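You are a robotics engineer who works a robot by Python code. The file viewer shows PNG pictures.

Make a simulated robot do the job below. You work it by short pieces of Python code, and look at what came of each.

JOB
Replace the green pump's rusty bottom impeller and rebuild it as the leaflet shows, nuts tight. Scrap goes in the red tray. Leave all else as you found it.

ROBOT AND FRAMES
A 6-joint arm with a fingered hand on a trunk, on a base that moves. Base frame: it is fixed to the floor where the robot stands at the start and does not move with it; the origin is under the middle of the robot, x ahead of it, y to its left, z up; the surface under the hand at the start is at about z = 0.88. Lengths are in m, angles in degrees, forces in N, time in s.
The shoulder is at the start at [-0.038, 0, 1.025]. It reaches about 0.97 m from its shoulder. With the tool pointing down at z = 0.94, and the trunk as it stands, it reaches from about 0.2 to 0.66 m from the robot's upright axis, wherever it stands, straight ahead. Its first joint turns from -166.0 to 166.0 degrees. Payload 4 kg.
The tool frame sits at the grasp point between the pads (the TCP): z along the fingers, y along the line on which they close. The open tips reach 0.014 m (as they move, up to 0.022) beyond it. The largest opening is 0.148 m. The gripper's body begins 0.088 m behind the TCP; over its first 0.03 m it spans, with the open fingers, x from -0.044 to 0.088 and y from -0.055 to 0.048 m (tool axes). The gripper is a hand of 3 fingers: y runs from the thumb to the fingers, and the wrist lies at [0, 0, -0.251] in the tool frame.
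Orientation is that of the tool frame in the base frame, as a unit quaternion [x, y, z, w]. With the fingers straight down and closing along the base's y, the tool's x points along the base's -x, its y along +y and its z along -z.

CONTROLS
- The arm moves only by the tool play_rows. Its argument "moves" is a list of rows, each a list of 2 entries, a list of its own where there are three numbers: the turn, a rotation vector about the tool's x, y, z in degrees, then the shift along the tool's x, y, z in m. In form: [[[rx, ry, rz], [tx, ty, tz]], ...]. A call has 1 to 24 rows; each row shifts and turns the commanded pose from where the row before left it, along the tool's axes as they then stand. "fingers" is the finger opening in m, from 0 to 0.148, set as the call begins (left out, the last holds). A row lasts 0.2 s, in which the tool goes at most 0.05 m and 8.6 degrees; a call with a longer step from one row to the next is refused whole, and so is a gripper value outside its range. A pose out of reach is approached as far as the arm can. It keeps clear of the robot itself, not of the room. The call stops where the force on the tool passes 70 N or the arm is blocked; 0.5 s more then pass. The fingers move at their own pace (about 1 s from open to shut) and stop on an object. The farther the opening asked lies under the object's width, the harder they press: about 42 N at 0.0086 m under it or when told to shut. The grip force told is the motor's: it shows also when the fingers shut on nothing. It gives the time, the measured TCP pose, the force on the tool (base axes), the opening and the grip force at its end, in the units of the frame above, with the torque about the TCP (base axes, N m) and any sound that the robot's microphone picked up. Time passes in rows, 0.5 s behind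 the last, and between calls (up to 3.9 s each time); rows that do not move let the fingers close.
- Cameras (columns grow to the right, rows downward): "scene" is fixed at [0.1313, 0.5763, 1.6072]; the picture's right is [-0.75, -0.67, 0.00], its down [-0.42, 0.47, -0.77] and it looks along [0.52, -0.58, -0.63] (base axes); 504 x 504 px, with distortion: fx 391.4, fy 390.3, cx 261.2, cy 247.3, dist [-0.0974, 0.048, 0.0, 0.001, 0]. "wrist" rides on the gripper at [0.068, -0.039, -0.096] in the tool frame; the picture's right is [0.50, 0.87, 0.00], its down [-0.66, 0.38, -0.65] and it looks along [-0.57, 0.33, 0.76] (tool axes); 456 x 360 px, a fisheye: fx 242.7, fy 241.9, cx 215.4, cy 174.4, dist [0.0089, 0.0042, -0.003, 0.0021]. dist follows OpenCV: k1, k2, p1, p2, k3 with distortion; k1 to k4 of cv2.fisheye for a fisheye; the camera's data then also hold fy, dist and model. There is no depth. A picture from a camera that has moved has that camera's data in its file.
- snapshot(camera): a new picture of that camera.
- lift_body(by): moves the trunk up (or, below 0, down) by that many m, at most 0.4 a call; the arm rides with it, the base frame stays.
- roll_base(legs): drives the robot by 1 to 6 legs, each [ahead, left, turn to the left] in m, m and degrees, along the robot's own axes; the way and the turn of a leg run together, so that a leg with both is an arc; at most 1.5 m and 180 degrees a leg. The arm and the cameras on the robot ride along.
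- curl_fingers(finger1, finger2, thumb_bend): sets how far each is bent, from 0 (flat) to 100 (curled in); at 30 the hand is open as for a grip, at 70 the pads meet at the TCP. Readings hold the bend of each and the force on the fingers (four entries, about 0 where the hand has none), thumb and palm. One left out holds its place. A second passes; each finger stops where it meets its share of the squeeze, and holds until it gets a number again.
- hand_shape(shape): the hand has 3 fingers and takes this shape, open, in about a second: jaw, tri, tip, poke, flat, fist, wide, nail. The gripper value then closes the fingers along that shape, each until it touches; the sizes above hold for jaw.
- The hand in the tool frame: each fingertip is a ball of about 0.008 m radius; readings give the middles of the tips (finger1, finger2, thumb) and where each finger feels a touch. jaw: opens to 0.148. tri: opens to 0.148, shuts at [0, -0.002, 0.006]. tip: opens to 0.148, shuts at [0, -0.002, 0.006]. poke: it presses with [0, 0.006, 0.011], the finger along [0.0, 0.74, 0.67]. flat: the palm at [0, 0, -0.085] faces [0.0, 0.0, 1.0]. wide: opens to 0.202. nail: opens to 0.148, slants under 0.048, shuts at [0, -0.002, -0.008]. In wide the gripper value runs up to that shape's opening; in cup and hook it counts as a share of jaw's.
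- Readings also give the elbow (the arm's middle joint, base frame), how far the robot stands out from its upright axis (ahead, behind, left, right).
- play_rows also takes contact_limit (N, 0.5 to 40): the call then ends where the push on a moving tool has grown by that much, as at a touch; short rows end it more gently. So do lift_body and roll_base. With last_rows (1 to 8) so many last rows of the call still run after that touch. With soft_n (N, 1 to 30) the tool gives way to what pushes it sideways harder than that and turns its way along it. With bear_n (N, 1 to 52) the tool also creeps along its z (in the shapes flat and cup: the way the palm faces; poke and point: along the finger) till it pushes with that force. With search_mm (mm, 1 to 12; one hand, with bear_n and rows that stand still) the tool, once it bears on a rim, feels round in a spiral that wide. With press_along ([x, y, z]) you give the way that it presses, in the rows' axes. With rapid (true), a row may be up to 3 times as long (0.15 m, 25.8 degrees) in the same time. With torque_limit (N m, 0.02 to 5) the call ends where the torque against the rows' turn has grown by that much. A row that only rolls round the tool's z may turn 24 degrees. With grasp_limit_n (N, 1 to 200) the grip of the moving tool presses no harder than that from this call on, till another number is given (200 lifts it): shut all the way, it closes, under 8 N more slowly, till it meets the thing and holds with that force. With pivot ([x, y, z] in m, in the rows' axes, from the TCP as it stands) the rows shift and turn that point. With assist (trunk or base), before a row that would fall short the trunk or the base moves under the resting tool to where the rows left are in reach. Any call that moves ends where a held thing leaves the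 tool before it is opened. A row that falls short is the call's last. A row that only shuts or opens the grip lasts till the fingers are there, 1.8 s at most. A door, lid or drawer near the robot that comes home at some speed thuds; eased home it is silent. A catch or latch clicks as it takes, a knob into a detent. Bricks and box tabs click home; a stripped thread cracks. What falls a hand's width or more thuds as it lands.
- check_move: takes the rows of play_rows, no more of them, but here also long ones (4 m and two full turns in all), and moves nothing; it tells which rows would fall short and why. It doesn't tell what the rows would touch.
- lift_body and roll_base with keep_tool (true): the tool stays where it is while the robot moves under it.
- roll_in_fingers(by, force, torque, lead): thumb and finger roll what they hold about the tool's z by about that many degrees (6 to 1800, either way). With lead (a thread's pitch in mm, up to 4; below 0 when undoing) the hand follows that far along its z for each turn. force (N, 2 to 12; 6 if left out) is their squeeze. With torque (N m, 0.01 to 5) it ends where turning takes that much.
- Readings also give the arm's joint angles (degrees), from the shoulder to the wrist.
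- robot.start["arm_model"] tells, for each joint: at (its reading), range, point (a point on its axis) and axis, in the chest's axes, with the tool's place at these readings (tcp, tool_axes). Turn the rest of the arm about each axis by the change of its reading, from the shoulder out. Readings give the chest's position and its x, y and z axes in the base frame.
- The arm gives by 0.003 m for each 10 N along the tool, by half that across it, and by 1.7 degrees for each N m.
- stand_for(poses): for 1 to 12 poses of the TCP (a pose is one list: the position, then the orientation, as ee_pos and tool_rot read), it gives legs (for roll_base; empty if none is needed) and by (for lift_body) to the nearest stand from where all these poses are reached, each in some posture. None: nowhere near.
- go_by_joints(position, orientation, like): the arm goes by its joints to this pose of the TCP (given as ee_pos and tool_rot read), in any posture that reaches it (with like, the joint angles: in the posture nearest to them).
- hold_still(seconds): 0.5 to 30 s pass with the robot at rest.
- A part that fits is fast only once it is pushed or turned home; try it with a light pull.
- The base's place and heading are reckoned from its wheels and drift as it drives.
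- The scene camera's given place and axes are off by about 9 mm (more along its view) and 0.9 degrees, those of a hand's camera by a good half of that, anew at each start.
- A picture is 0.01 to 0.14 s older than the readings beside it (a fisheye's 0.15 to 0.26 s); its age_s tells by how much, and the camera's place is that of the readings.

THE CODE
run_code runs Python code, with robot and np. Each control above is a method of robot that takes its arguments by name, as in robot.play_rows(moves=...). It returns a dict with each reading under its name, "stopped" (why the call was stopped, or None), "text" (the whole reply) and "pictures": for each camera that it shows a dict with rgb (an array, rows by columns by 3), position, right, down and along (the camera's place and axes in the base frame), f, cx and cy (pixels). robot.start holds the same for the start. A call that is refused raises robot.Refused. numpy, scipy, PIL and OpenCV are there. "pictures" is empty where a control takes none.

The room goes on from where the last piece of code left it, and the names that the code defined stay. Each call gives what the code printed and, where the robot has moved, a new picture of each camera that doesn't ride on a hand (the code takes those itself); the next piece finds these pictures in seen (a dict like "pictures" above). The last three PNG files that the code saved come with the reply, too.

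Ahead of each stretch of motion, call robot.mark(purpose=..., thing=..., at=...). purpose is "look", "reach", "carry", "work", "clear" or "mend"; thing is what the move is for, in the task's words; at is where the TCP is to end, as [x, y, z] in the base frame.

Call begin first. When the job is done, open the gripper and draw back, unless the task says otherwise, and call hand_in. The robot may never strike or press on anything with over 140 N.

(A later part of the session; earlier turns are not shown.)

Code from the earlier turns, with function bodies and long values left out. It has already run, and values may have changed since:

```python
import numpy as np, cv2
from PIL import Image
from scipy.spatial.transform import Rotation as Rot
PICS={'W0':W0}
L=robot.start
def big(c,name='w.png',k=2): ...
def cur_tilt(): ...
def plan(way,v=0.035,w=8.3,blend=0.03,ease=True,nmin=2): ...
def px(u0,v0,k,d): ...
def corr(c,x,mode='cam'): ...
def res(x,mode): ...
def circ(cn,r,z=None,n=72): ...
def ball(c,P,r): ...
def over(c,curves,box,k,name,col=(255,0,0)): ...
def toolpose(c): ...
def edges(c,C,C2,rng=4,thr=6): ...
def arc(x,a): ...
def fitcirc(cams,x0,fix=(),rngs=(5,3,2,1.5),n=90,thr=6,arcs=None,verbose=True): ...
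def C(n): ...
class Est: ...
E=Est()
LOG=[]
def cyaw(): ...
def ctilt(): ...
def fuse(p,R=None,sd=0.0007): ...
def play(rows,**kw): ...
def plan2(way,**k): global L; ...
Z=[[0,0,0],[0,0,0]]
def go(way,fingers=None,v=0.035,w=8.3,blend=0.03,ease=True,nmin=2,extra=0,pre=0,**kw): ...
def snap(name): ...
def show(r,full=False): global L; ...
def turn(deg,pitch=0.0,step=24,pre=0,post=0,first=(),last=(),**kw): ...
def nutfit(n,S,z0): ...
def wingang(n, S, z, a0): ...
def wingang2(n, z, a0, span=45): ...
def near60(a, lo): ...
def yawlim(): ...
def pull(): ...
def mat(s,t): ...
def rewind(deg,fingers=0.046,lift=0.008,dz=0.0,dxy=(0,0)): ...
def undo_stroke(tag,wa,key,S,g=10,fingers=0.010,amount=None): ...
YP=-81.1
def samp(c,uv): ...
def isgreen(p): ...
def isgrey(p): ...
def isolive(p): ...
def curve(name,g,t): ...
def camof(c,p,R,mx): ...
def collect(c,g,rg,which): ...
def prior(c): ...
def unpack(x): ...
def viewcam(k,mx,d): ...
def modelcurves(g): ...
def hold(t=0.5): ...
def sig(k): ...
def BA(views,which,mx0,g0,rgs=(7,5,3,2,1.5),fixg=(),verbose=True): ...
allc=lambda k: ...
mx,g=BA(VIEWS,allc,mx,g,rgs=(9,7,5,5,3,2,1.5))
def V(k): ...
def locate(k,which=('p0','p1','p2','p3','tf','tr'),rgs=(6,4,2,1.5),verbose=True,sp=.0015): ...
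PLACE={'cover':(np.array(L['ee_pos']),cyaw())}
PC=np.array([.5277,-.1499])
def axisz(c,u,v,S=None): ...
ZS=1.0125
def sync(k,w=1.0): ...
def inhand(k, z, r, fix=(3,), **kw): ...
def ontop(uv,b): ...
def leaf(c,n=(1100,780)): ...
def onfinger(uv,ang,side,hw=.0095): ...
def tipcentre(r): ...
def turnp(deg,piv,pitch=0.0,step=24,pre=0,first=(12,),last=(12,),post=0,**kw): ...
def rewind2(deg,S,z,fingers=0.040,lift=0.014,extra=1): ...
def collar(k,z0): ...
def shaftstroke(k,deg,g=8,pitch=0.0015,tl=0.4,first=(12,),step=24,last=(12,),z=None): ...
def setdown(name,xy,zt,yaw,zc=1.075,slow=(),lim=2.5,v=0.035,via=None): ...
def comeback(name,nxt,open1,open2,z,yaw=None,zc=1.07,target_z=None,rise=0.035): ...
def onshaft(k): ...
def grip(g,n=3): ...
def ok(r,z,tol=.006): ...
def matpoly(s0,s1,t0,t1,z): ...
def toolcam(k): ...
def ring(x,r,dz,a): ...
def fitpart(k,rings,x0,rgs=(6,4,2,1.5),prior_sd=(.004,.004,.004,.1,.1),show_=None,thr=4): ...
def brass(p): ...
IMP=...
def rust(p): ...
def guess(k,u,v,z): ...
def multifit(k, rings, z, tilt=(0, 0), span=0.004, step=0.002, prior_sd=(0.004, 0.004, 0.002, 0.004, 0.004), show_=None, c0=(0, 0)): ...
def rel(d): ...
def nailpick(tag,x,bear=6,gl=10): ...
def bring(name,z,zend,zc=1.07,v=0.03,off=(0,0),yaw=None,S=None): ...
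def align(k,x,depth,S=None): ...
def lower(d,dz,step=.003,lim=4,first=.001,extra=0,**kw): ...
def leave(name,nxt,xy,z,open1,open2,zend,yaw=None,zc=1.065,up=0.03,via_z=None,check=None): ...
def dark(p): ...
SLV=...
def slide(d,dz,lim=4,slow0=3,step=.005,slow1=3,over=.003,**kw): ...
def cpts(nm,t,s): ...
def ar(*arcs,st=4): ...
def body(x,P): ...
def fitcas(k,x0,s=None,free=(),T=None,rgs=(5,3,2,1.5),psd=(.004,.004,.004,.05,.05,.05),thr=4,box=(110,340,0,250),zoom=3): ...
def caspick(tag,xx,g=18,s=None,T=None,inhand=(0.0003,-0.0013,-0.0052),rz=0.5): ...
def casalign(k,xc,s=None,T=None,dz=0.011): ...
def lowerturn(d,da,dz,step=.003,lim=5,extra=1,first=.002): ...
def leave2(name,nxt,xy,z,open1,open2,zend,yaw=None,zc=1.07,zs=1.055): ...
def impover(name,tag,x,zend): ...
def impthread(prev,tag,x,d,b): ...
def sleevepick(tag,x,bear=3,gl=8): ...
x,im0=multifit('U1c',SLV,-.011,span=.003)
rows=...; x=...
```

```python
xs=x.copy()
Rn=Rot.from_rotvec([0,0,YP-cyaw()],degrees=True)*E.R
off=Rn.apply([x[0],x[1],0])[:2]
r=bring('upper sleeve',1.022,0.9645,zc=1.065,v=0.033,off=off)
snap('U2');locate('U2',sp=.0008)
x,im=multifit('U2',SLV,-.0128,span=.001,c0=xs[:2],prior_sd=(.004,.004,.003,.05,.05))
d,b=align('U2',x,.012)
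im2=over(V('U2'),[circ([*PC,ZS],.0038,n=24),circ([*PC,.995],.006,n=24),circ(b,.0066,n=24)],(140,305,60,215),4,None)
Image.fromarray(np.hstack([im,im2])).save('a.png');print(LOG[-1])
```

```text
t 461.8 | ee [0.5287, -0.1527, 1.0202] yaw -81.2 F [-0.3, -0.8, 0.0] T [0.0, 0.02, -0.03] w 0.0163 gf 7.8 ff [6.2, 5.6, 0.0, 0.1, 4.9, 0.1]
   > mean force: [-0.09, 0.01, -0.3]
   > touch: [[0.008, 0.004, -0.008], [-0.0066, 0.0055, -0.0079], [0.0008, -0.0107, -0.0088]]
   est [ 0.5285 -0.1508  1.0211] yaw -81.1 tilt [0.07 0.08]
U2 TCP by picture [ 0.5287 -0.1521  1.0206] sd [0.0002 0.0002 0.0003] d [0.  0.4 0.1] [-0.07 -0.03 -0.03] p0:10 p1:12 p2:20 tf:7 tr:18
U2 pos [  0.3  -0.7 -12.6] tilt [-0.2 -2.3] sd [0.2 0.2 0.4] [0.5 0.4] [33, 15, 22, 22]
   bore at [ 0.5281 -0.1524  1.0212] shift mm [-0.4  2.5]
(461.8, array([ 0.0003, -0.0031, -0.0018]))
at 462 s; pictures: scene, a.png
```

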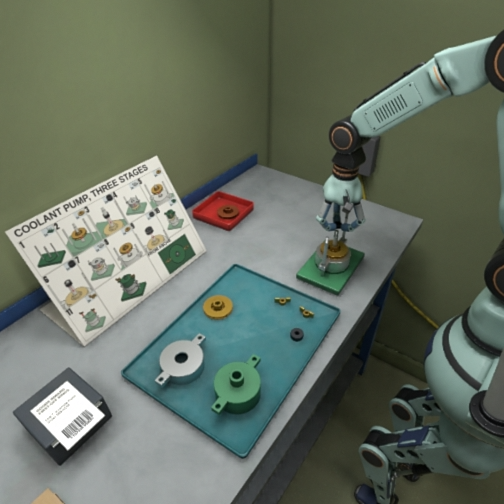

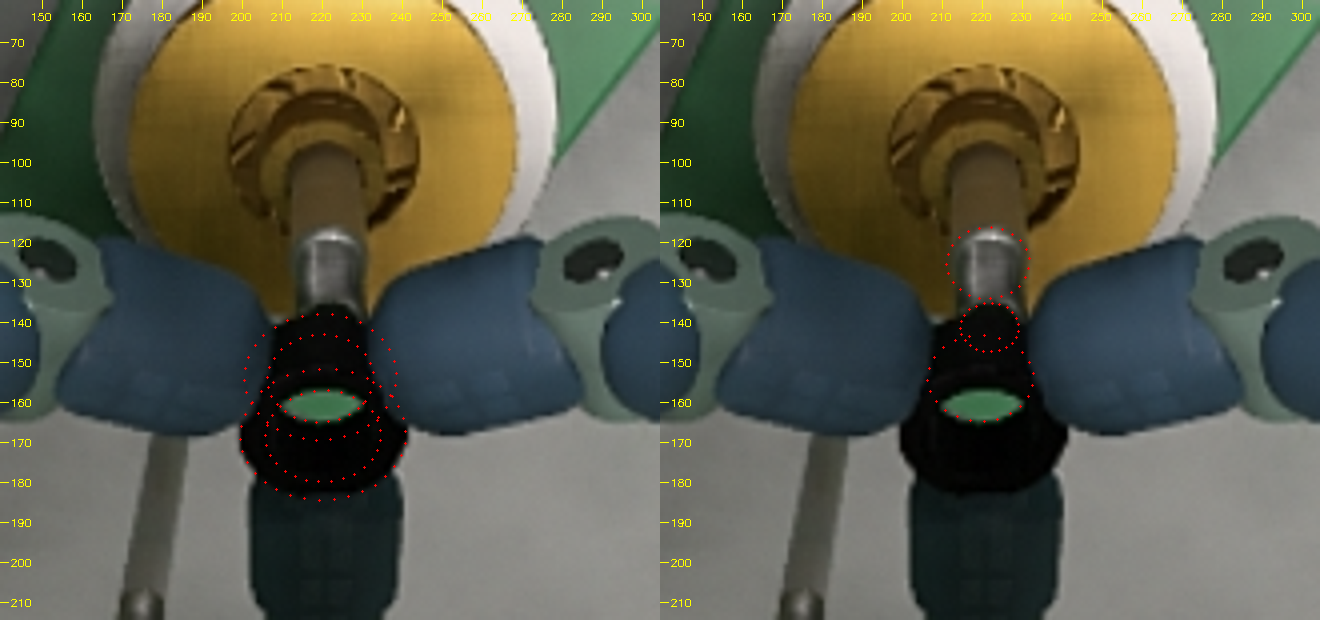

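```python
sync('U2',w=.55)
r=lower(d*.6,0.021,step=.003,lim=3,extra=1)
snap('U3');locate('U3',sp=.0008)
x,im=multifit('U3',SLV,-.0128,span=.001,c0=xs[:2],prior_sd=(.004,.004,.003,.05,.05))
onshaft('U3')
d,b=align('U3',x,.012)
im2=over(V('U3'),[circ([*PC,ZS],.0038,n=24),circ([*PC,.995],.006,n=24),circ(b,.0066,n=24)],(140,305,60,215),4,None)
Image.fromarray(np.hstack([im,im2])).save('a.png')
```

```text
t 463.8 | ee [0.5295, -0.1485, 0.9999] yaw -81.2 F [0.4, 0.7, -0.5] T [-0.01, 0.02, -0.03] w 0.0165 gf 7.8 ff [6.5, 5.8, 0.1, 0.0, 5.2, 0.0]
   > touch: [[0.0078, 0.0052, -0.0083], [-0.0072, 0.0051, -0.0075], [0.0012, -0.0106, -0.009]]
   est [ 0.5287 -0.1497  0.9998] yaw -81.2 tilt [0.15 0.2 ]
U3 TCP by picture [ 0.5285 -0.148   1.0006] sd [0.0002 0.0002 0.0003] d [-0.9  0.6  1.2] [-0.17 -0.03  0.01] p0:10 p1:13 p2:19 tf:7 tr:18
U3 pos [ -0.5  -0.6 -12.3] tilt [-1.2 -1.4] sd [0.2 0.2 0.3] [0.8 0.6] [40, 21, 22, 9]
   shaft seen off by [0.1 0.3]
   bore at [ 0.5282 -0.1491  1.0009] shift mm [-0.5 -0.8]
at 464 s; pictures: scene, a.png
```

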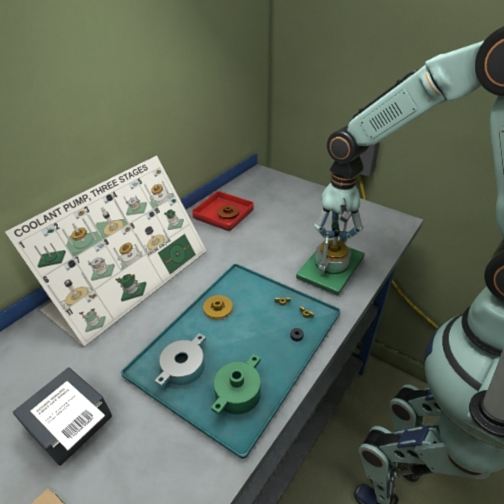

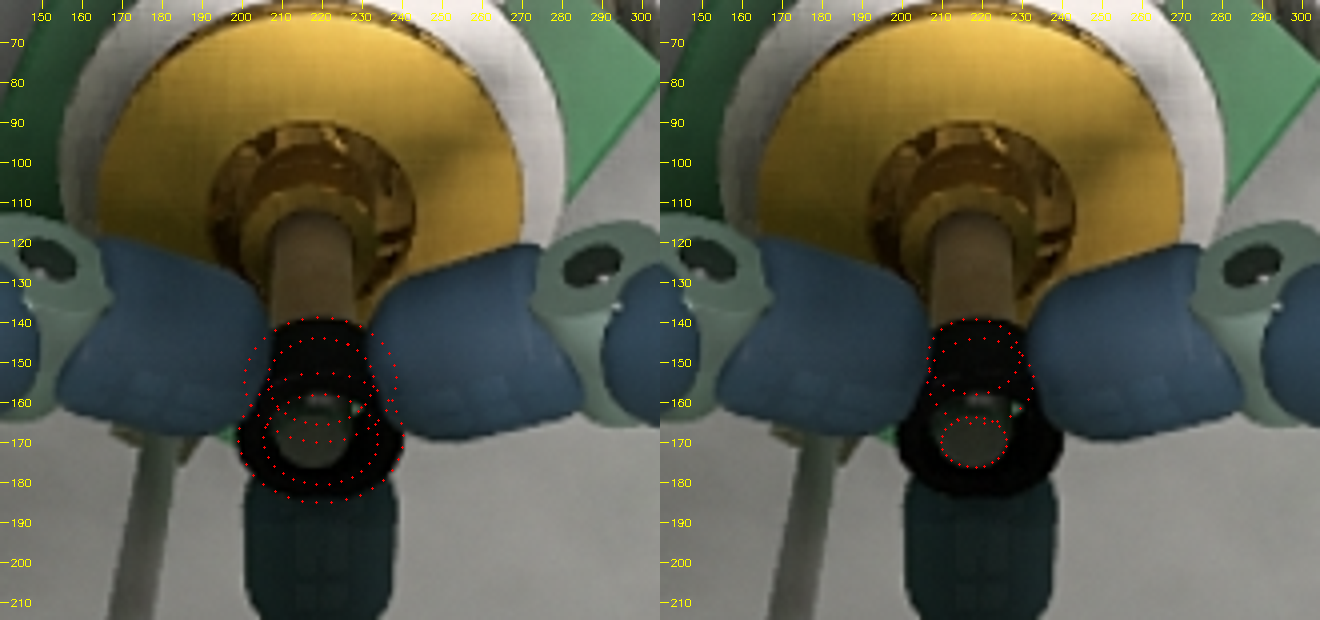

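```python
r=slide(d*.75,b[2]-.965,lim=4,over=.004)
snap('U4');locate('U4',sp=.0008)
big(PICS['U4'],'b.png')
```

```text
t 466.9 | ee [0.5283, -0.1485, 0.9616] yaw -81.2 F [0.8, 0.2, 0.9] T [0.02, 0.0, 0.0] w 0.0174 gf 7.7 ff [6.9, 7.5, 0.0, 0.1, 5.5, 0.0]
   > touch: [[0.0075, 0.0053, -0.0078], [-0.0081, 0.0054, -0.0069], [0.0005, -0.011, -0.0086]]
   > stopped in row 12: the force on the tool changed by as much as was asked; the commanded pose now lies on the row's line, as far along as the tool got
   est [ 0.5281 -0.1488  0.9616] yaw -81.2 tilt [0.19 0.24]
U4 TCP by picture [ 0.5277 -0.1488  0.9635] sd [0.0002 0.0001 0.0002] d [-0.7 -0.2  1.2] [-0.1   0.09  0.02] p0:9 p1:14 p2:14 p3:11 tf:14 tr:8
at 467 s; pictures: scene, b.png
```

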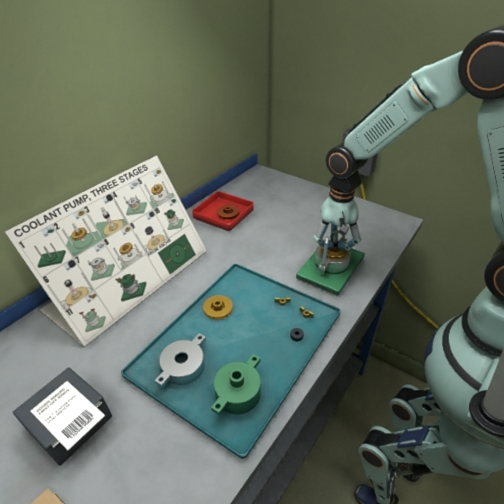

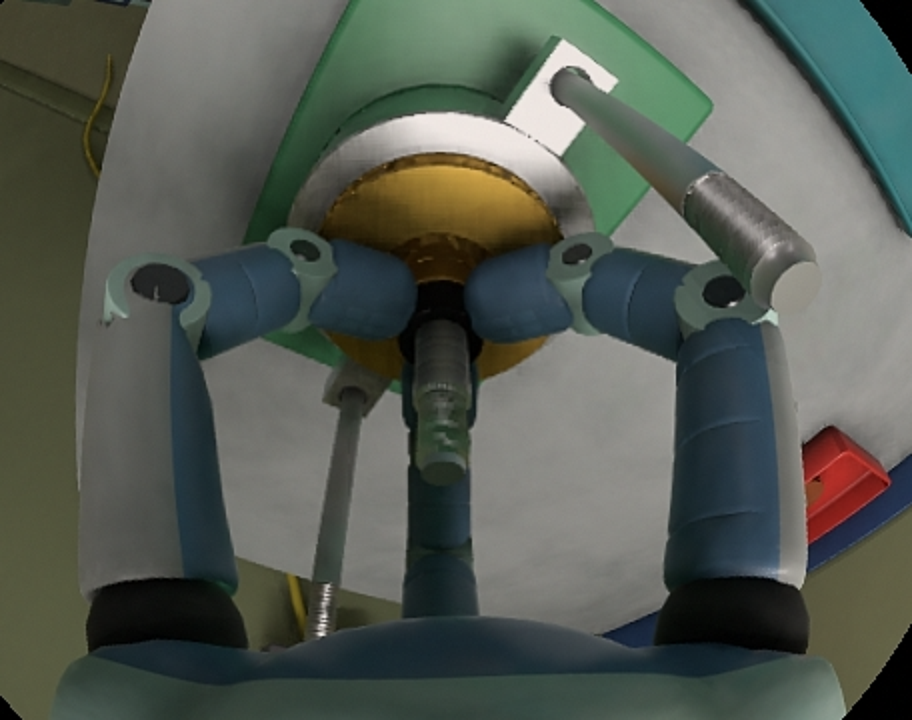

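```python
sync('U4')
pl=PLACE['upper casing'][0]
r=leave('upper sleeve','upper casing',pl[:2],0.945,0.036,0.110,0.9104,yaw=-81.1,zc=1.065)
snap('P0')
k='upper sleeve_in';locate(k,sp=.0008)
im=over(V(k),[circ([*PC,.977],.0095,n=30),circ([*PC,.965],.0095,n=30),circ([*PC,.955],.035,n=60)],(160,290,40,190),5,None)
c=toolcam('P0')
best=None
for dx in (-.004,0,.004):
  for dy in (-.003,0,.003):
    pass
xx,im0=fitcas('P0',np.array([-.001,-.001,.029,0,0,.005]),rgs=(7,5,3,2,1.5))
Image.fromarray(np.hstack([im,im0])).save('a.png')
```

```text
t 469.3 | ee [0.5269, -0.1494, 1.0201] yaw -81.2 F [0.3, -0.1, 0.1] T [0.02, 0.04, 0.01] w 0.035 gf 0.1 ff [0.0, 0.0, 0.1, 0.1, 0.0, 0.0]
   est [ 0.5274 -0.1497  1.02  ] yaw -81.2 tilt [-0.05 -0.06]
t 473.0 | ee [0.5846, 0.3312, 0.943] yaw -81.2 F [0.3, 0.1, 1.3] T [0.03, 0.0, 0.04] w 0.1067 gf 0.0 ff [0.0, 0.1, 0.0, 0.0, 0.0, 0.0]
   > mean force: [-0.12, 0.27, -0.09]
   est [0.584  0.3309 0.9441] yaw -81.1 tilt [-0.03 -0.04]
upper sleeve_in TCP by picture [ 0.5268 -0.1494  1.0195] sd [0.0002 0.0002 0.0002] d [-0.3  0.4 -1.3] [-0.   -0.04  0.01] p0:18 p1:13 p2:13 p3:10 tf:6 tr:19
P0 pos [-3.4 -0.3 29.4] rot [-0.01  0.48 -0.56] sd [0.  0.1 0.1] [0.2  0.16 0.07] {} [70, 21, 35, 24, 14, 14, 10, 8, 8] res 0.20
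at 473 s; pictures: scene, a.png
```

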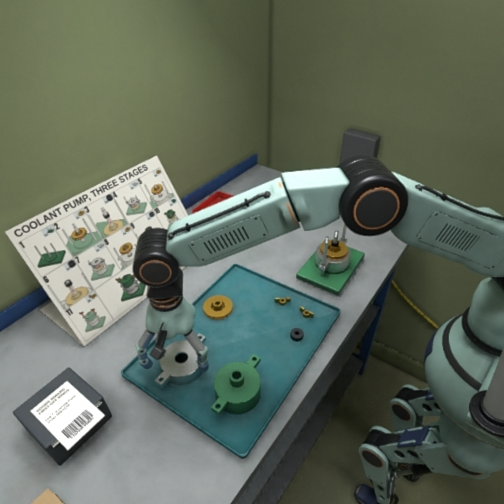

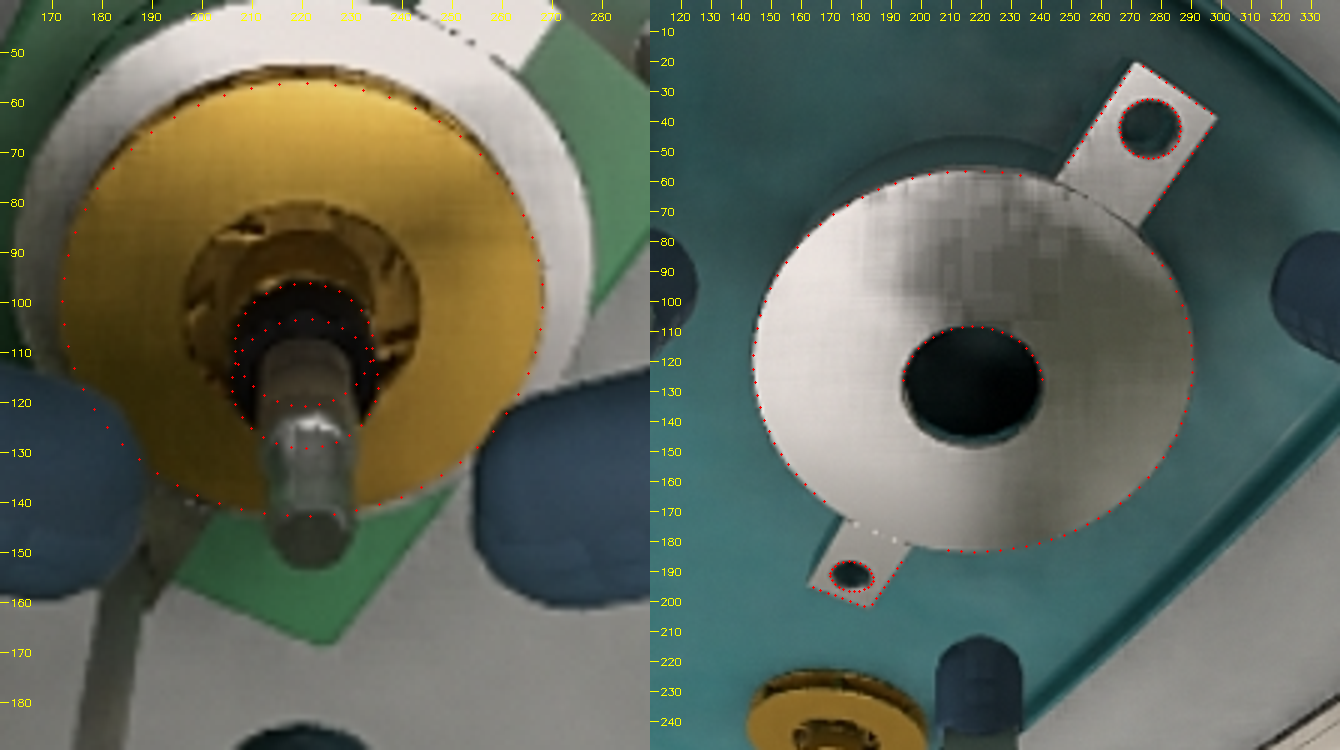

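```python
xc=caspick('P1',xx)
```

```text
t 473.9 | ee [0.5839, 0.3256, 0.9094] yaw -80.2 F [-0.6, -0.3, -0.9] T [0.0, 0.01, -0.02] w 0.1067 gf 0.0 ff [0.0, 0.1, 0.1, 0.0, 0.0, 0.1]
   est [0.585  0.3269 0.9097] yaw -80.1 tilt [-0.03 -0.04]
P1a pos [ 2.   0.  -4.1] rot [-0.13  0.44  0.37] sd [0.  0.  0.1] [0.14 0.12 0.07] {} [69, 20, 34, 15, 14, 14, 10, 8, 8] res 0.22
t 475.6 | ee [0.5862, 0.3277, 0.9073] yaw -80.2 F [1.6, -0.6, -0.2] T [-0.01, 0.04, 0.04] w 0.0862 gf 17.9 ff [14.5, 15.0, 0.1, 0.0, 13.6, 0.0]
   > mean force: [0.43, -0.12, -0.19]
   > touch: [[0.039, 0.0221, 0.0059], [-0.0375, 0.0211, 0.0057], [0.0006, -0.0486, 0.0057]]
   est [0.5861 0.3283 0.9082] yaw -80.1 tilt [-0.09 -0.09]
[[0.0429, 0.0248, 0.0054], [-0.0411, 0.0251, 0.0058], [0.0, -0.0544, 0.0059]] (array([ 0.0008, -0.0036]), np.float64(0.05079277559599107))
t 476.6 | ee [0.5867, 0.329, 0.9152] yaw -80.2 F [0.6, 0.4, -4.8] T [-0.03, 0.02, -0.03] w 0.0859 gf 17.8 ff [15.9, 16.0, 0.1, 0.0, 15.4, 0.1]
   > mean force: [-0.16, -0.13, -4.97]
   > touch: [[0.0396, 0.0223, 0.0063], [-0.0373, 0.0209, 0.0062], [0.001, -0.0491, 0.0061]]
   est [0.5862 0.3285 0.9163] yaw -80.2 tilt [-0.1  -0.11]
P1b pos [-0.2 -1.9 -7.1] rot [0.13 0.44 0.77] sd [0.  0.  0.1] [0.13 0.11 0.07] {} [72, 19, 34, 12, 14, 14, 10, 8, 8] res 0.20
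at 477 s; pictures: scene, a.png
```

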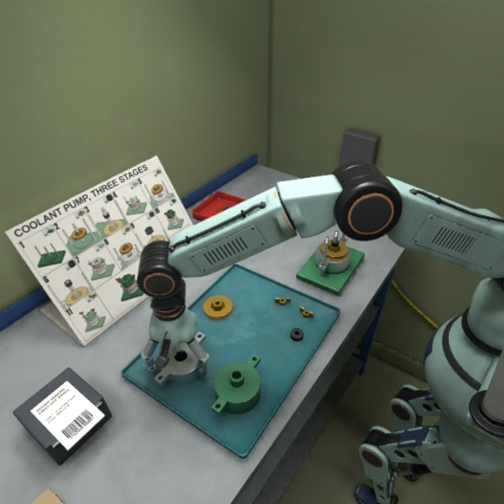

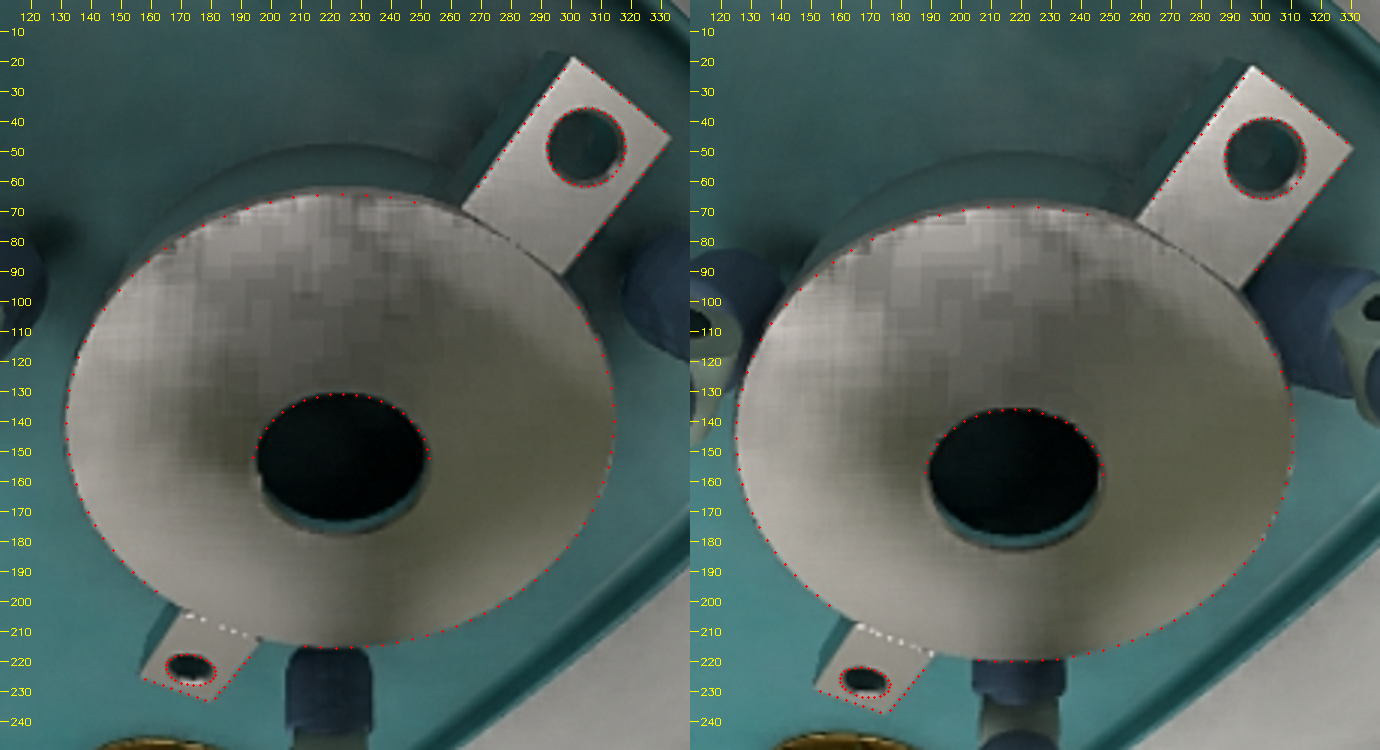

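```python
off=E.R.apply([xc[0],xc[1],0])[:2]
r=bring('upper casing',1.0465,0.967,zc=1.088,v=0.033,off=off,yaw=-80.7)
snap('P2');locate('P2',sp=.0008)
xc,im=fitcas('P2',xc,rgs=(3,2,1.5))
d,da,H=casalign('P2',xc)
im2=over(V('P2'),modelcurves(g)[2:]+[circ([*PC,ZS],.0038,n=24)],(110,340,0,250),3,None)
Image.fromarray(np.hstack([im,im2])).save('a.png');print(LOG[-1])
```

```text
t 481.1 | ee [0.5301, -0.1495, 1.0431] yaw -80.2 F [-0.3, -0.2, -4.5] T [-0.02, 0.01, -0.01] w 0.0852 gf 18.0 ff [18.1, 15.8, 0.1, 0.0, 15.4, 0.0]
   > mean force: [0.55, -0.11, -5.52]
   > touch: [[0.0389, 0.0227, 0.0058], [-0.0375, 0.0223, 0.0064], [0.0023, -0.0479, 0.006]]
   est [ 0.5298 -0.1494  1.0459] yaw -80.6 tilt [0.04 0.04]
P2 TCP by picture [ 0.5297 -0.1498  1.0437] sd [0.0003 0.0002 0.0003] d [-0.4 -0.3 -0.2] [0.15 0.1  0.  ] p0:6 p1:7 p2:14 p3:9 tr:22
P2 pos [ 0.3 -1.7 -7. ] rot [0.17 0.18 0.55] sd [0.  0.  0.1] [0.14 0.11 0.06] {} [68, 20, 36, 22, 14, 14, 10, 8, 8] res 0.23
   holes [[0.5179, -0.0888, 1.0402], [0.5378, -0.2108, 1.0392]] shift mm [-0.3 -0.3] turn -0.54
(481.1, array([ 0.0006, -0.0001, -0.0034]))
at 481 s; pictures: scene, a.png
```

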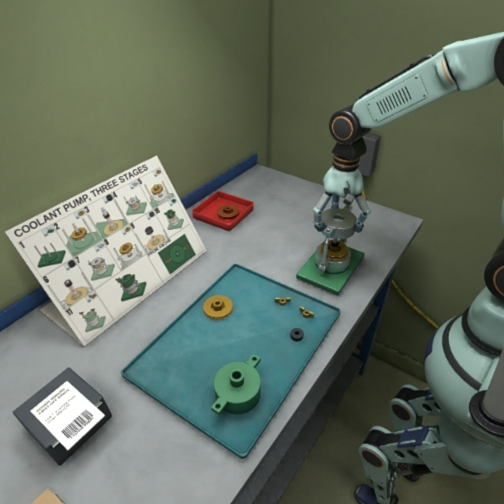

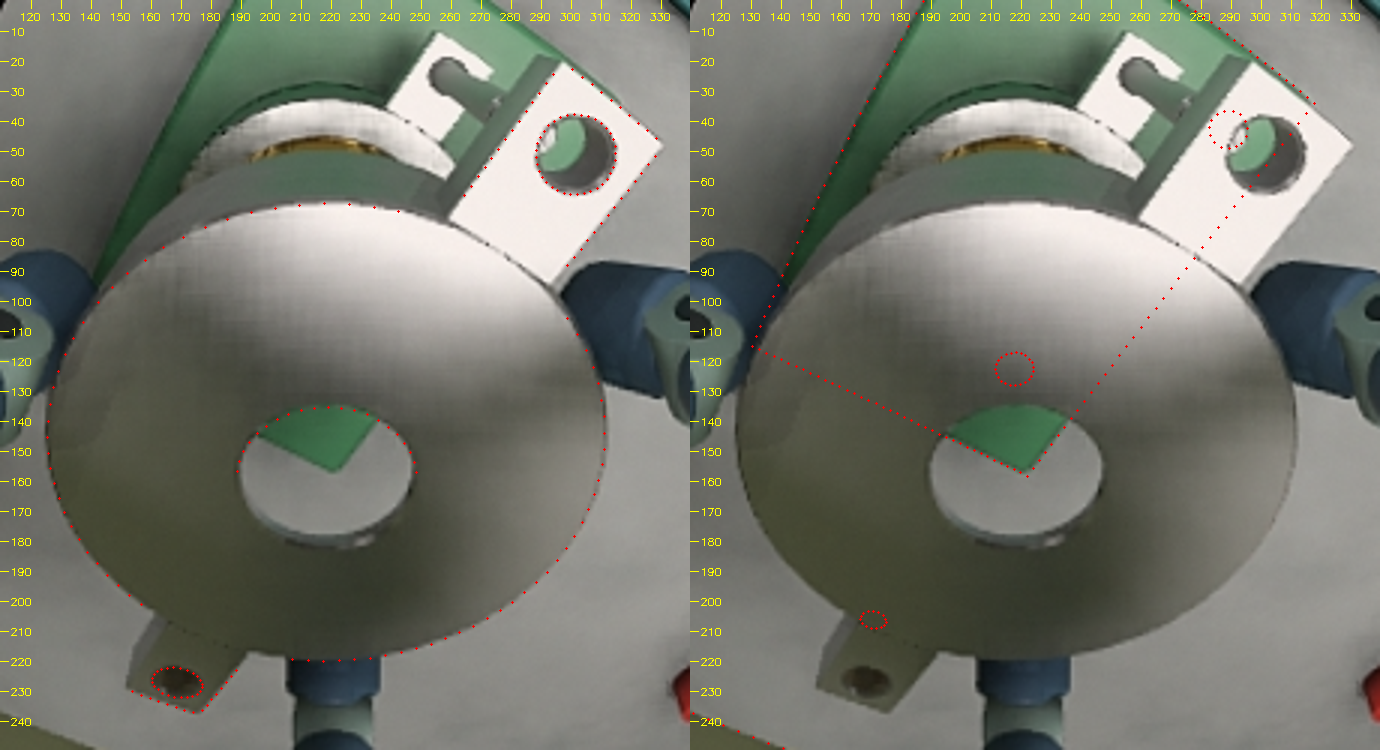

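```python
sync('P2',w=.5)
def slideturn(d,da,dz,lim=7,slow0=5,slow1=5,over=.005,step=.005):
    Rn=E.R*Rot.from_rotvec([0,0,-da],degrees=True)
    rows=[[[0,0,float(-da)],E.R.inv().apply([d[0],d[1],-.002]).tolist()]]
    mid=dz+over-.002-slow0*.003-slow1*.0025;n=max(0,int(np.ceil(mid/step)))
    st=[.003]*slow0+([mid/n]*n if n else [])+[.0025]*slow1
    rows+=[[[0,0,0],Rn.inv().apply([0,0,-s]).tolist()] for s in st]
    return play(rows,contact_limit=lim)
r=slideturn(np.array([-.0001,-.0003]),-.3,1.0437-.9676)
snap('P3');locate('P3',sp=.0008)
xc,im=fitcas('P3',xc,rgs=(3,2,1.5))
d,da,H=casalign('P3',xc,dz=0)
x_,_=fitcas('F2',np.array([-.0022,0,-.0053,0,0,0]));casalign('F2',x_,dz=0)
Image.fromarray(im).save('a.png')
```

```text
t 483.7 | ee [0.5312, -0.151, 1.0166] yaw -80.5 F [-1.3, -1.3, -4.3] T [-0.05, -0.02, 0.06] w 0.0855 gf 18.3 ff [16.2, 15.6, 0.0, 0.0, 15.7, 0.1]
   > touch: [[0.04, 0.022, 0.0059], [-0.0362, 0.0217, 0.0063], [0.0013, -0.048, 0.0058]]
   > stopped in row 10: the force on the tool changed by as much as was asked; the commanded pose now lies on the row's line, as far along as the tool got
   est [ 0.5304 -0.1503  1.0178] yaw -80.7 tilt [0.07 0.11]
P3 TCP by picture [ 0.531  -0.1501  1.0169] sd [0.0002 0.0002 0.0003] d [-0.1  0.6  0.1] [ 0.06 -0.03 -0.06] p0:7 p1:12 p2:15 p3:10 tf:6 tr:20
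P3 pos [ 0.4 -2.  -6.8] rot [ 0.21 -0.09  0.63] sd [0.  0.  0.1] [0.14 0.12 0.06] {} [67, 19, 31, 15, 14, 14, 10, 8, 7] res 0.21
   holes [[0.5196, -0.0889, 1.0239], [0.5385, -0.2112, 1.0236]] shift mm [-1.4 -0. ] turn -0.05
F2 pos [-2.4  1.6 -5.4] rot [-0.04  0.22  0.3 ] sd [0.  0.1 0.1] [0.14 0.12 0.06] {} [61, 21, 28, 20, 9, 14, 10, 8, 5] res 0.20
   holes [[0.5193, -0.0888, 0.9749], [0.5381, -0.2111, 0.9745]] shift mm [-1.1 -0.1] turn -0.02
at 484 s; pictures: scene, a.png
```

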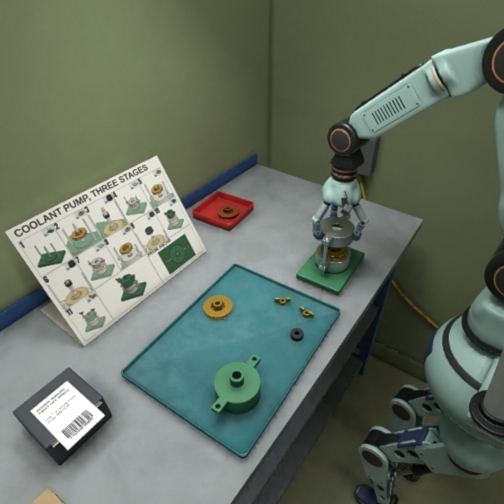

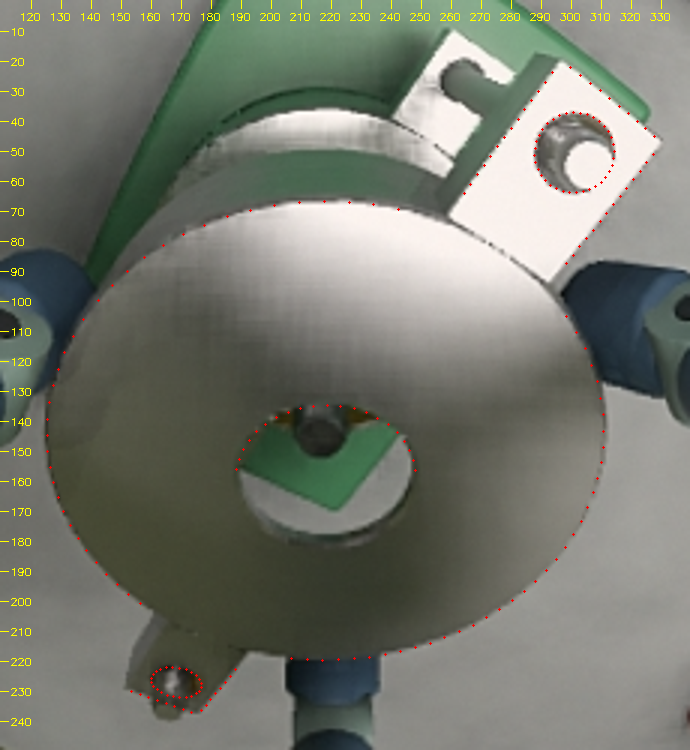

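```python
sync('P3')
r=slideturn(np.array([-.0011,0.]),-.3,1.0169-.9678,slow0=0,lim=8)
snap('P4');locate('P4',sp=.0008)
xc,im=fitcas('P4',xc,rgs=(3,2,1.5))
d,da,H=casalign('P4',xc,dz=0)
Image.fromarray(im).save('a.png')
```

```text
t 487.3 | ee [0.5298, -0.1493, 0.9657] yaw -80.9 F [-0.3, -2.6, -2.7] T [-0.05, -0.06, 0.1] w 0.0855 gf 18.0 ff [16.6, 16.8, 0.0, 0.0, 14.9, 0.1]
   > touch: [[0.0388, 0.0233, 0.0057], [-0.0369, 0.0217, 0.0063], [0.0001, -0.0479, 0.0061]]
   > stopped in row 14: the force on the tool changed by as much as was asked; the commanded pose now lies on the row's line, as far along as the tool got
   est [ 0.53   -0.1496  0.9665] yaw -81.0 tilt [0.07 0.13]
P4 TCP by picture [ 0.5297 -0.1493  0.9669] sd [0.0002 0.0002 0.0006] d [-0.3  0.5  0.8] [-0.09 -0.03  0.  ] p1:13 p2:11 tr:9
P4 pos [ 0.4 -1.8 -6.7] rot [-0.    0.01  0.61] sd [0.  0.  0.1] [0.14 0.12 0.06] {} [68, 20, 29, 19, 8, 14, 10, 8, 5] res 0.21
   holes [[0.5188, -0.088, 0.9736], [0.537, -0.2104, 0.9736]] shift mm [-0.3 -0.9] turn 0.23
at 487 s; pictures: scene, a.png
```

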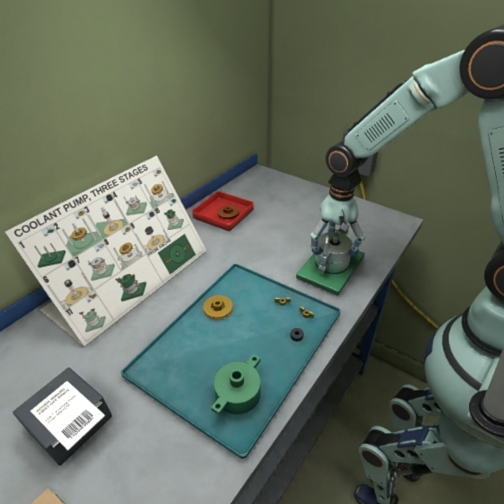

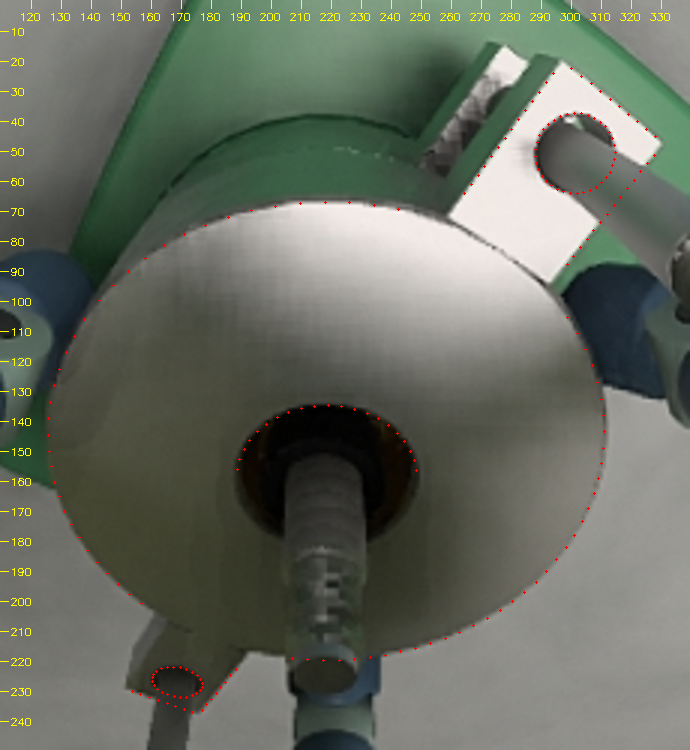

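```python
sync('P4')
pl=PLACE['top impeller'][0]
r=leave2('upper casing','top impeller',pl[:2],0.919,0.108,0.036,0.894)
snap('Q0')
x,im=multifit('Q0',IMP,.0155,span=.006)
Image.fromarray(im).save('a.png');big(PICS['upper casing_in'],'b.png')
```

```text
t 490.0 | ee [0.5264, -0.1496, 1.0573] yaw -81.1 F [-0.4, -0.6, -0.4] T [-0.02, 0.03, 0.0] w 0.109 gf 0.1 ff [0.1, 0.0, 0.0, 0.0, 0.1, 0.0]
   est [ 0.5271 -0.1498  1.056 ] yaw -81.0 tilt [0.04 0.05]
t 492.8 | ee [0.6506, 0.1581, 0.9181] yaw -81.1 F [0.6, 0.0, 0.2] T [-0.02, 0.01, -0.01] w 0.036 gf 0.0 ff [0.0, 0.0, 0.1, 0.0, 0.0, 0.0]
   > mean force: [0.41, 0.07, -0.1]
   est [0.6502 0.1595 0.9186] yaw -81.1 tilt [ 0.04 -0.04]
Q0 pos [ 3.6 -0.2 13.2] tilt [-0.2 -0.3] sd [0.1 0.1 0.2] [0.2 0.2] [22, 13, 19, 84, 10, 12]
at 493 s; pictures: scene, a.png, b.png
```

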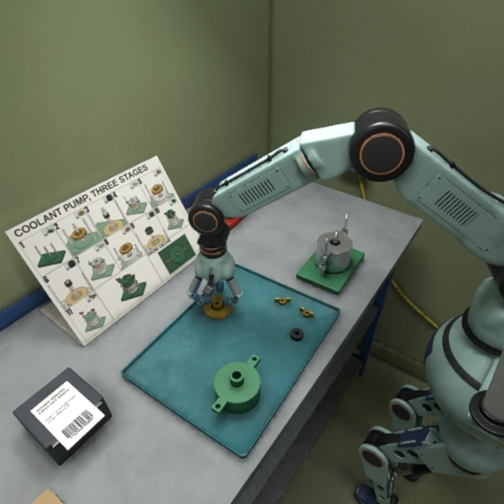

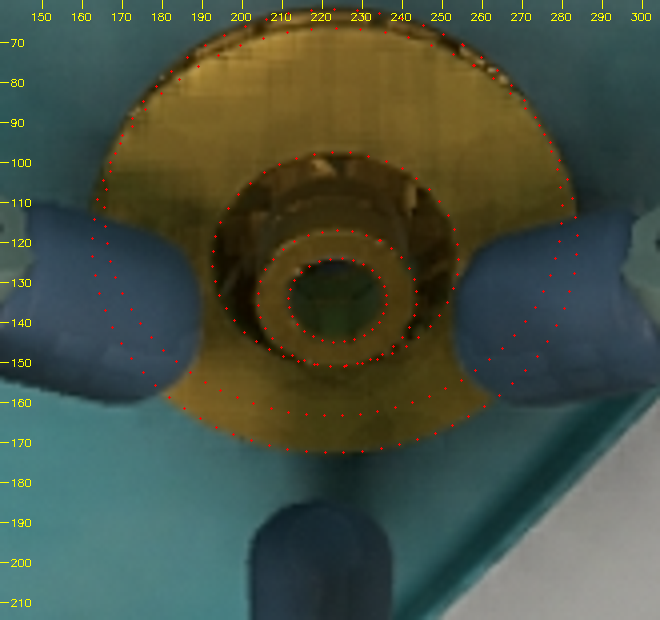

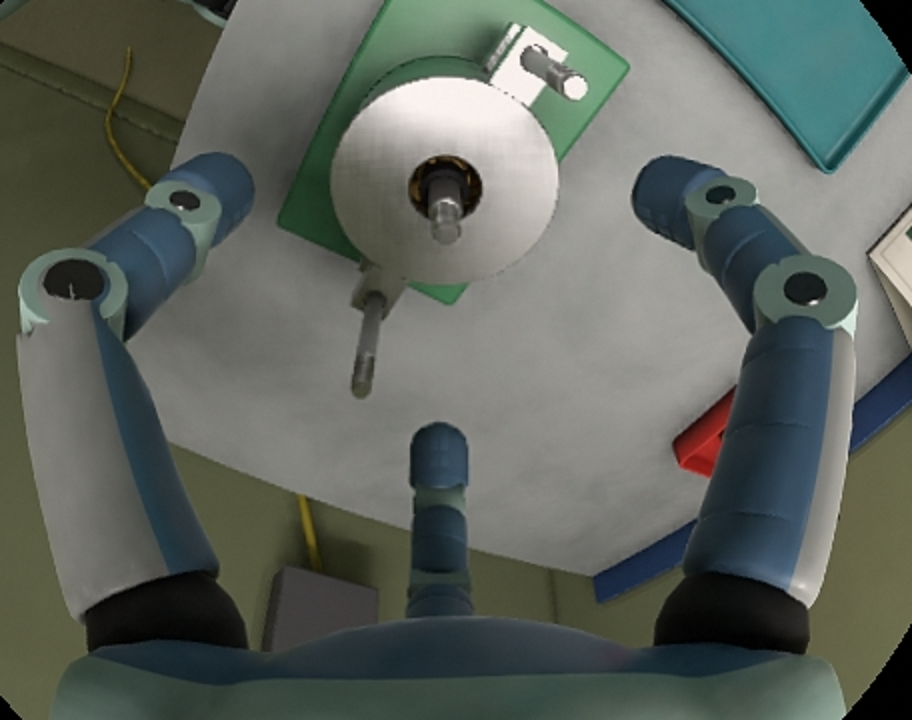

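```python
x0=x.copy();x0[:2]*=.75
x=nailpick('Q1',x0)
```

```text
t 493.8 | ee [0.6505, 0.1614, 0.9044] yaw -81.1 F [-0.4, 0.8, 0.1] T [0.0, 0.0, 0.01] w 0.036 gf 0.1 ff [0.1, 0.1, 0.0, 0.1, 0.0, 0.1]
   est [0.65   0.1618 0.9049] yaw -81.1 tilt [ 0.04 -0.04]
t 495.5 | ee [0.6507, 0.1613, 0.8944] yaw -81.1 F [0.7, -0.3, -0.2] T [-0.01, 0.03, -0.01] w 0.0362 gf 0.0 ff [0.4, 0.2, 0.1, 0.0, 0.0, 0.0]
   > touch: [[0.0187, 0.0106, 0.0001], -, -]
   > stopped in row 5: the force on the tool changed by as much as was asked; the commanded pose now lies on the row's line, as far along as the tool got
   est [0.6501 0.1618 0.8944] yaw -81.1 tilt [ 0.05 -0.04]
Q1a pos [  1.4  -1.3 -10.5] tilt [-0.2 -0.3] sd [0.1 0.1 0.1] [0.1 0.1] [20, 29, 19, 70, 9, 12]
t 497.5 | ee [0.65, 0.1624, 0.8915] yaw -81.1 F [0.4, -0.1, 6.6] T [-0.01, -0.01, 0.01] w 0.0193 gf 10.0 ff [11.4, 8.9, 0.0, 0.0, 9.3, 0.0]
   > mean force: [0.06, 0.09, 2.78]
   > touch: [[0.0092, 0.0059, -0.0063], [-0.0101, 0.0067, -0.0054], [0.0016, -0.0137, -0.0071]]
   est [0.6499 0.1624 0.8896] yaw -81.1 tilt [ 0.11 -0.11]
[[0.0136, 0.008, -0.0092], [-0.0125, 0.0064, -0.0085], [-0.0004, -0.0171, -0.0101]]
t 498.4 | ee [0.6493, 0.1634, 0.8965] yaw -81.1 F [0.0, -1.5, -1.8] T [0.0, -0.01, -0.02] w 0.0187 gf 10.0 ff [8.2, 6.7, 0.0, 0.0, 6.7, 0.0]
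   > mean force: [-0.42, 0.41, -1.39]
   > touch: [[0.0093, 0.0061, -0.0076], [-0.0081, 0.0057, -0.0075], [0.0014, -0.0127, -0.0095]]
   est [0.6496 0.163  0.8966] yaw -81.1 tilt [ 0.11 -0.1 ]
Q1b pos [  0.7  -0.4 -10.9] tilt [ 0.3 -1.4] sd [0.1 0.1 0.2] [0.2 0.2] [18, 29, 14, 82, 6, 12]
at 498 s; pictures: scene, a.png
```

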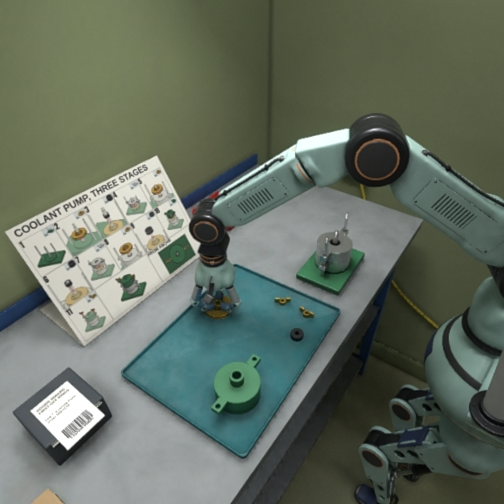

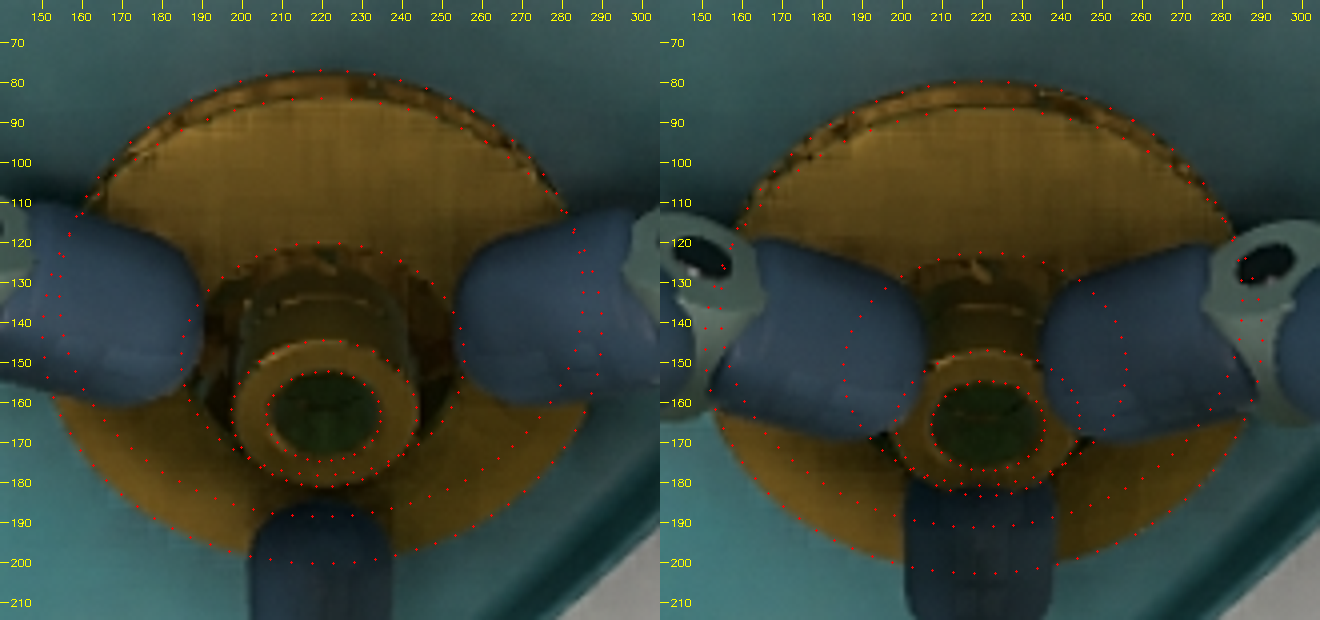

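```python
x,d,b=impover('top impeller','Q2',x,0.9855);print(LOG[-1])
```

```text
t 502.4 | ee [0.5287, -0.1521, 1.0337] yaw -81.1 F [0.1, -0.1, -2.7] T [-0.01, 0.01, 0.0] w 0.0178 gf 10.1 ff [8.2, 6.2, 0.0, 0.0, 6.0, 0.1]
   > mean force: [0.4, -0.28, -1.96]
   > touch: [[0.0084, 0.0068, -0.0077], [-0.0075, 0.006, -0.0082], [0.0019, -0.012, -0.0097]]
   est [ 0.5284 -0.1513  1.0334] yaw -81.1 tilt [-0.02  0.06]
Q2 TCP by picture [ 0.5279 -0.1508  1.0335] sd [0.0002 0.0003 0.0003] d [-0.7  1.1  0.5] [-0.03  0.02 -0.03] p0:11 p1:12 p2:23 tf:6 tr:19
Q2 pos [  0.9  -0.  -10.9] tilt [ 0.1 -1.1] sd [0.1 0.1 0.2] [0.2 0.2] [17, 28, 17, 61, 9, 11]
   bore at [ 0.5277 -0.1503  1.0244] shift mm [0.  0.4]
(502.4, array([ 0.0005, -0.0015,  0.0011]))
at 502 s; pictures: scene, a.png
```

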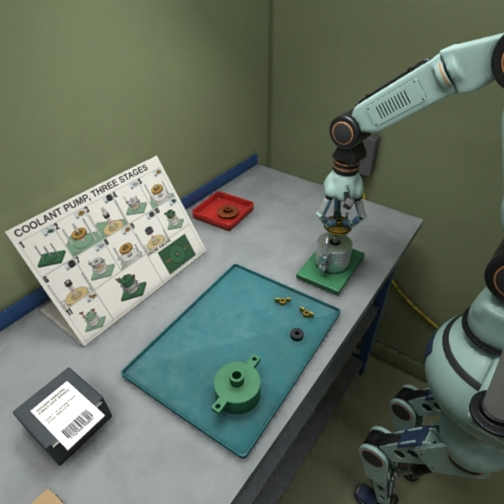

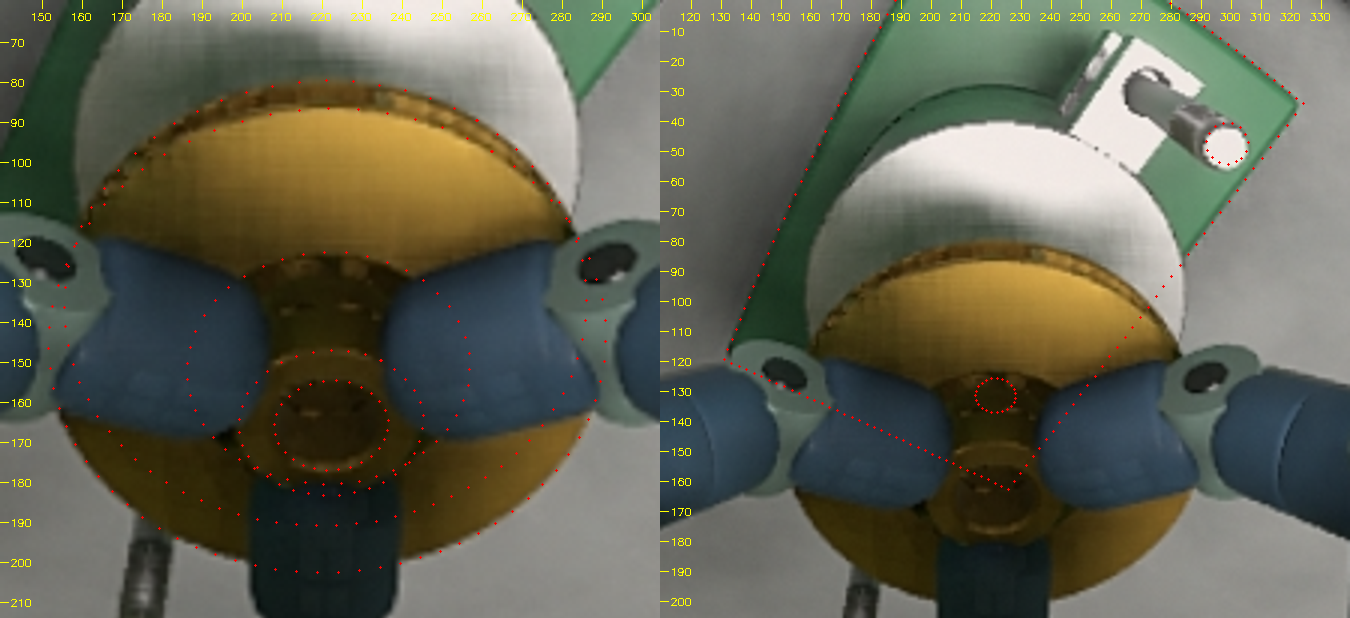

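```python
sync('Q2',w=.5)
r=slideturn(np.array([0.,0.]),0,b[2]-.977,lim=5,slow0=8,slow1=4,step=.004)
snap('Q3');locate('Q3',sp=.0008)
x,im=multifit('Q3',IMP,x[2],span=.001,c0=x[:2],prior_sd=(.004,.004,.003,.05,.05))
d,b=align('Q3',x,.02)
big(PICS['Q3'],'b.png')
```

```text
t 506.7 | ee [0.5282, -0.1501, 0.9855] yaw -81.1 F [-1.2, -0.6, -1.9] T [-0.01, -0.01, -0.01] w 0.0183 gf 10.4 ff [8.2, 7.0, 0.0, 0.0, 6.0, 0.1]
   > touch: [[0.0089, 0.0063, -0.0085], [-0.0089, 0.0063, -0.0088], [0.0024, -0.0113, -0.0094]]
   > stopped in row 18: the force on the tool changed by as much as was asked; the commanded pose now lies on the row's line, as far along as the tool got
   est [ 0.5282 -0.1507  0.986 ] yaw -81.1 tilt [-0.07  0.12]
Q3 TCP by picture [ 0.5283 -0.1499  0.9859] sd [0.0002 0.0002 0.0003] d [0.1 0.5 0.3] [-0.03 -0.01 -0.02] p0:6 p1:13 p2:19 tf:11 tr:15
Q3 pos [  0.8  -0.3 -11.8] tilt [0.3 0.7] sd [0.1 0.1 0.1] [0.2 0.2] [15, 25, 20, 68, 10, 6]
   bore at [ 0.5277 -0.1489  0.9776] shift mm [ 0. -1.]
at 507 s; pictures: scene, b.png
```

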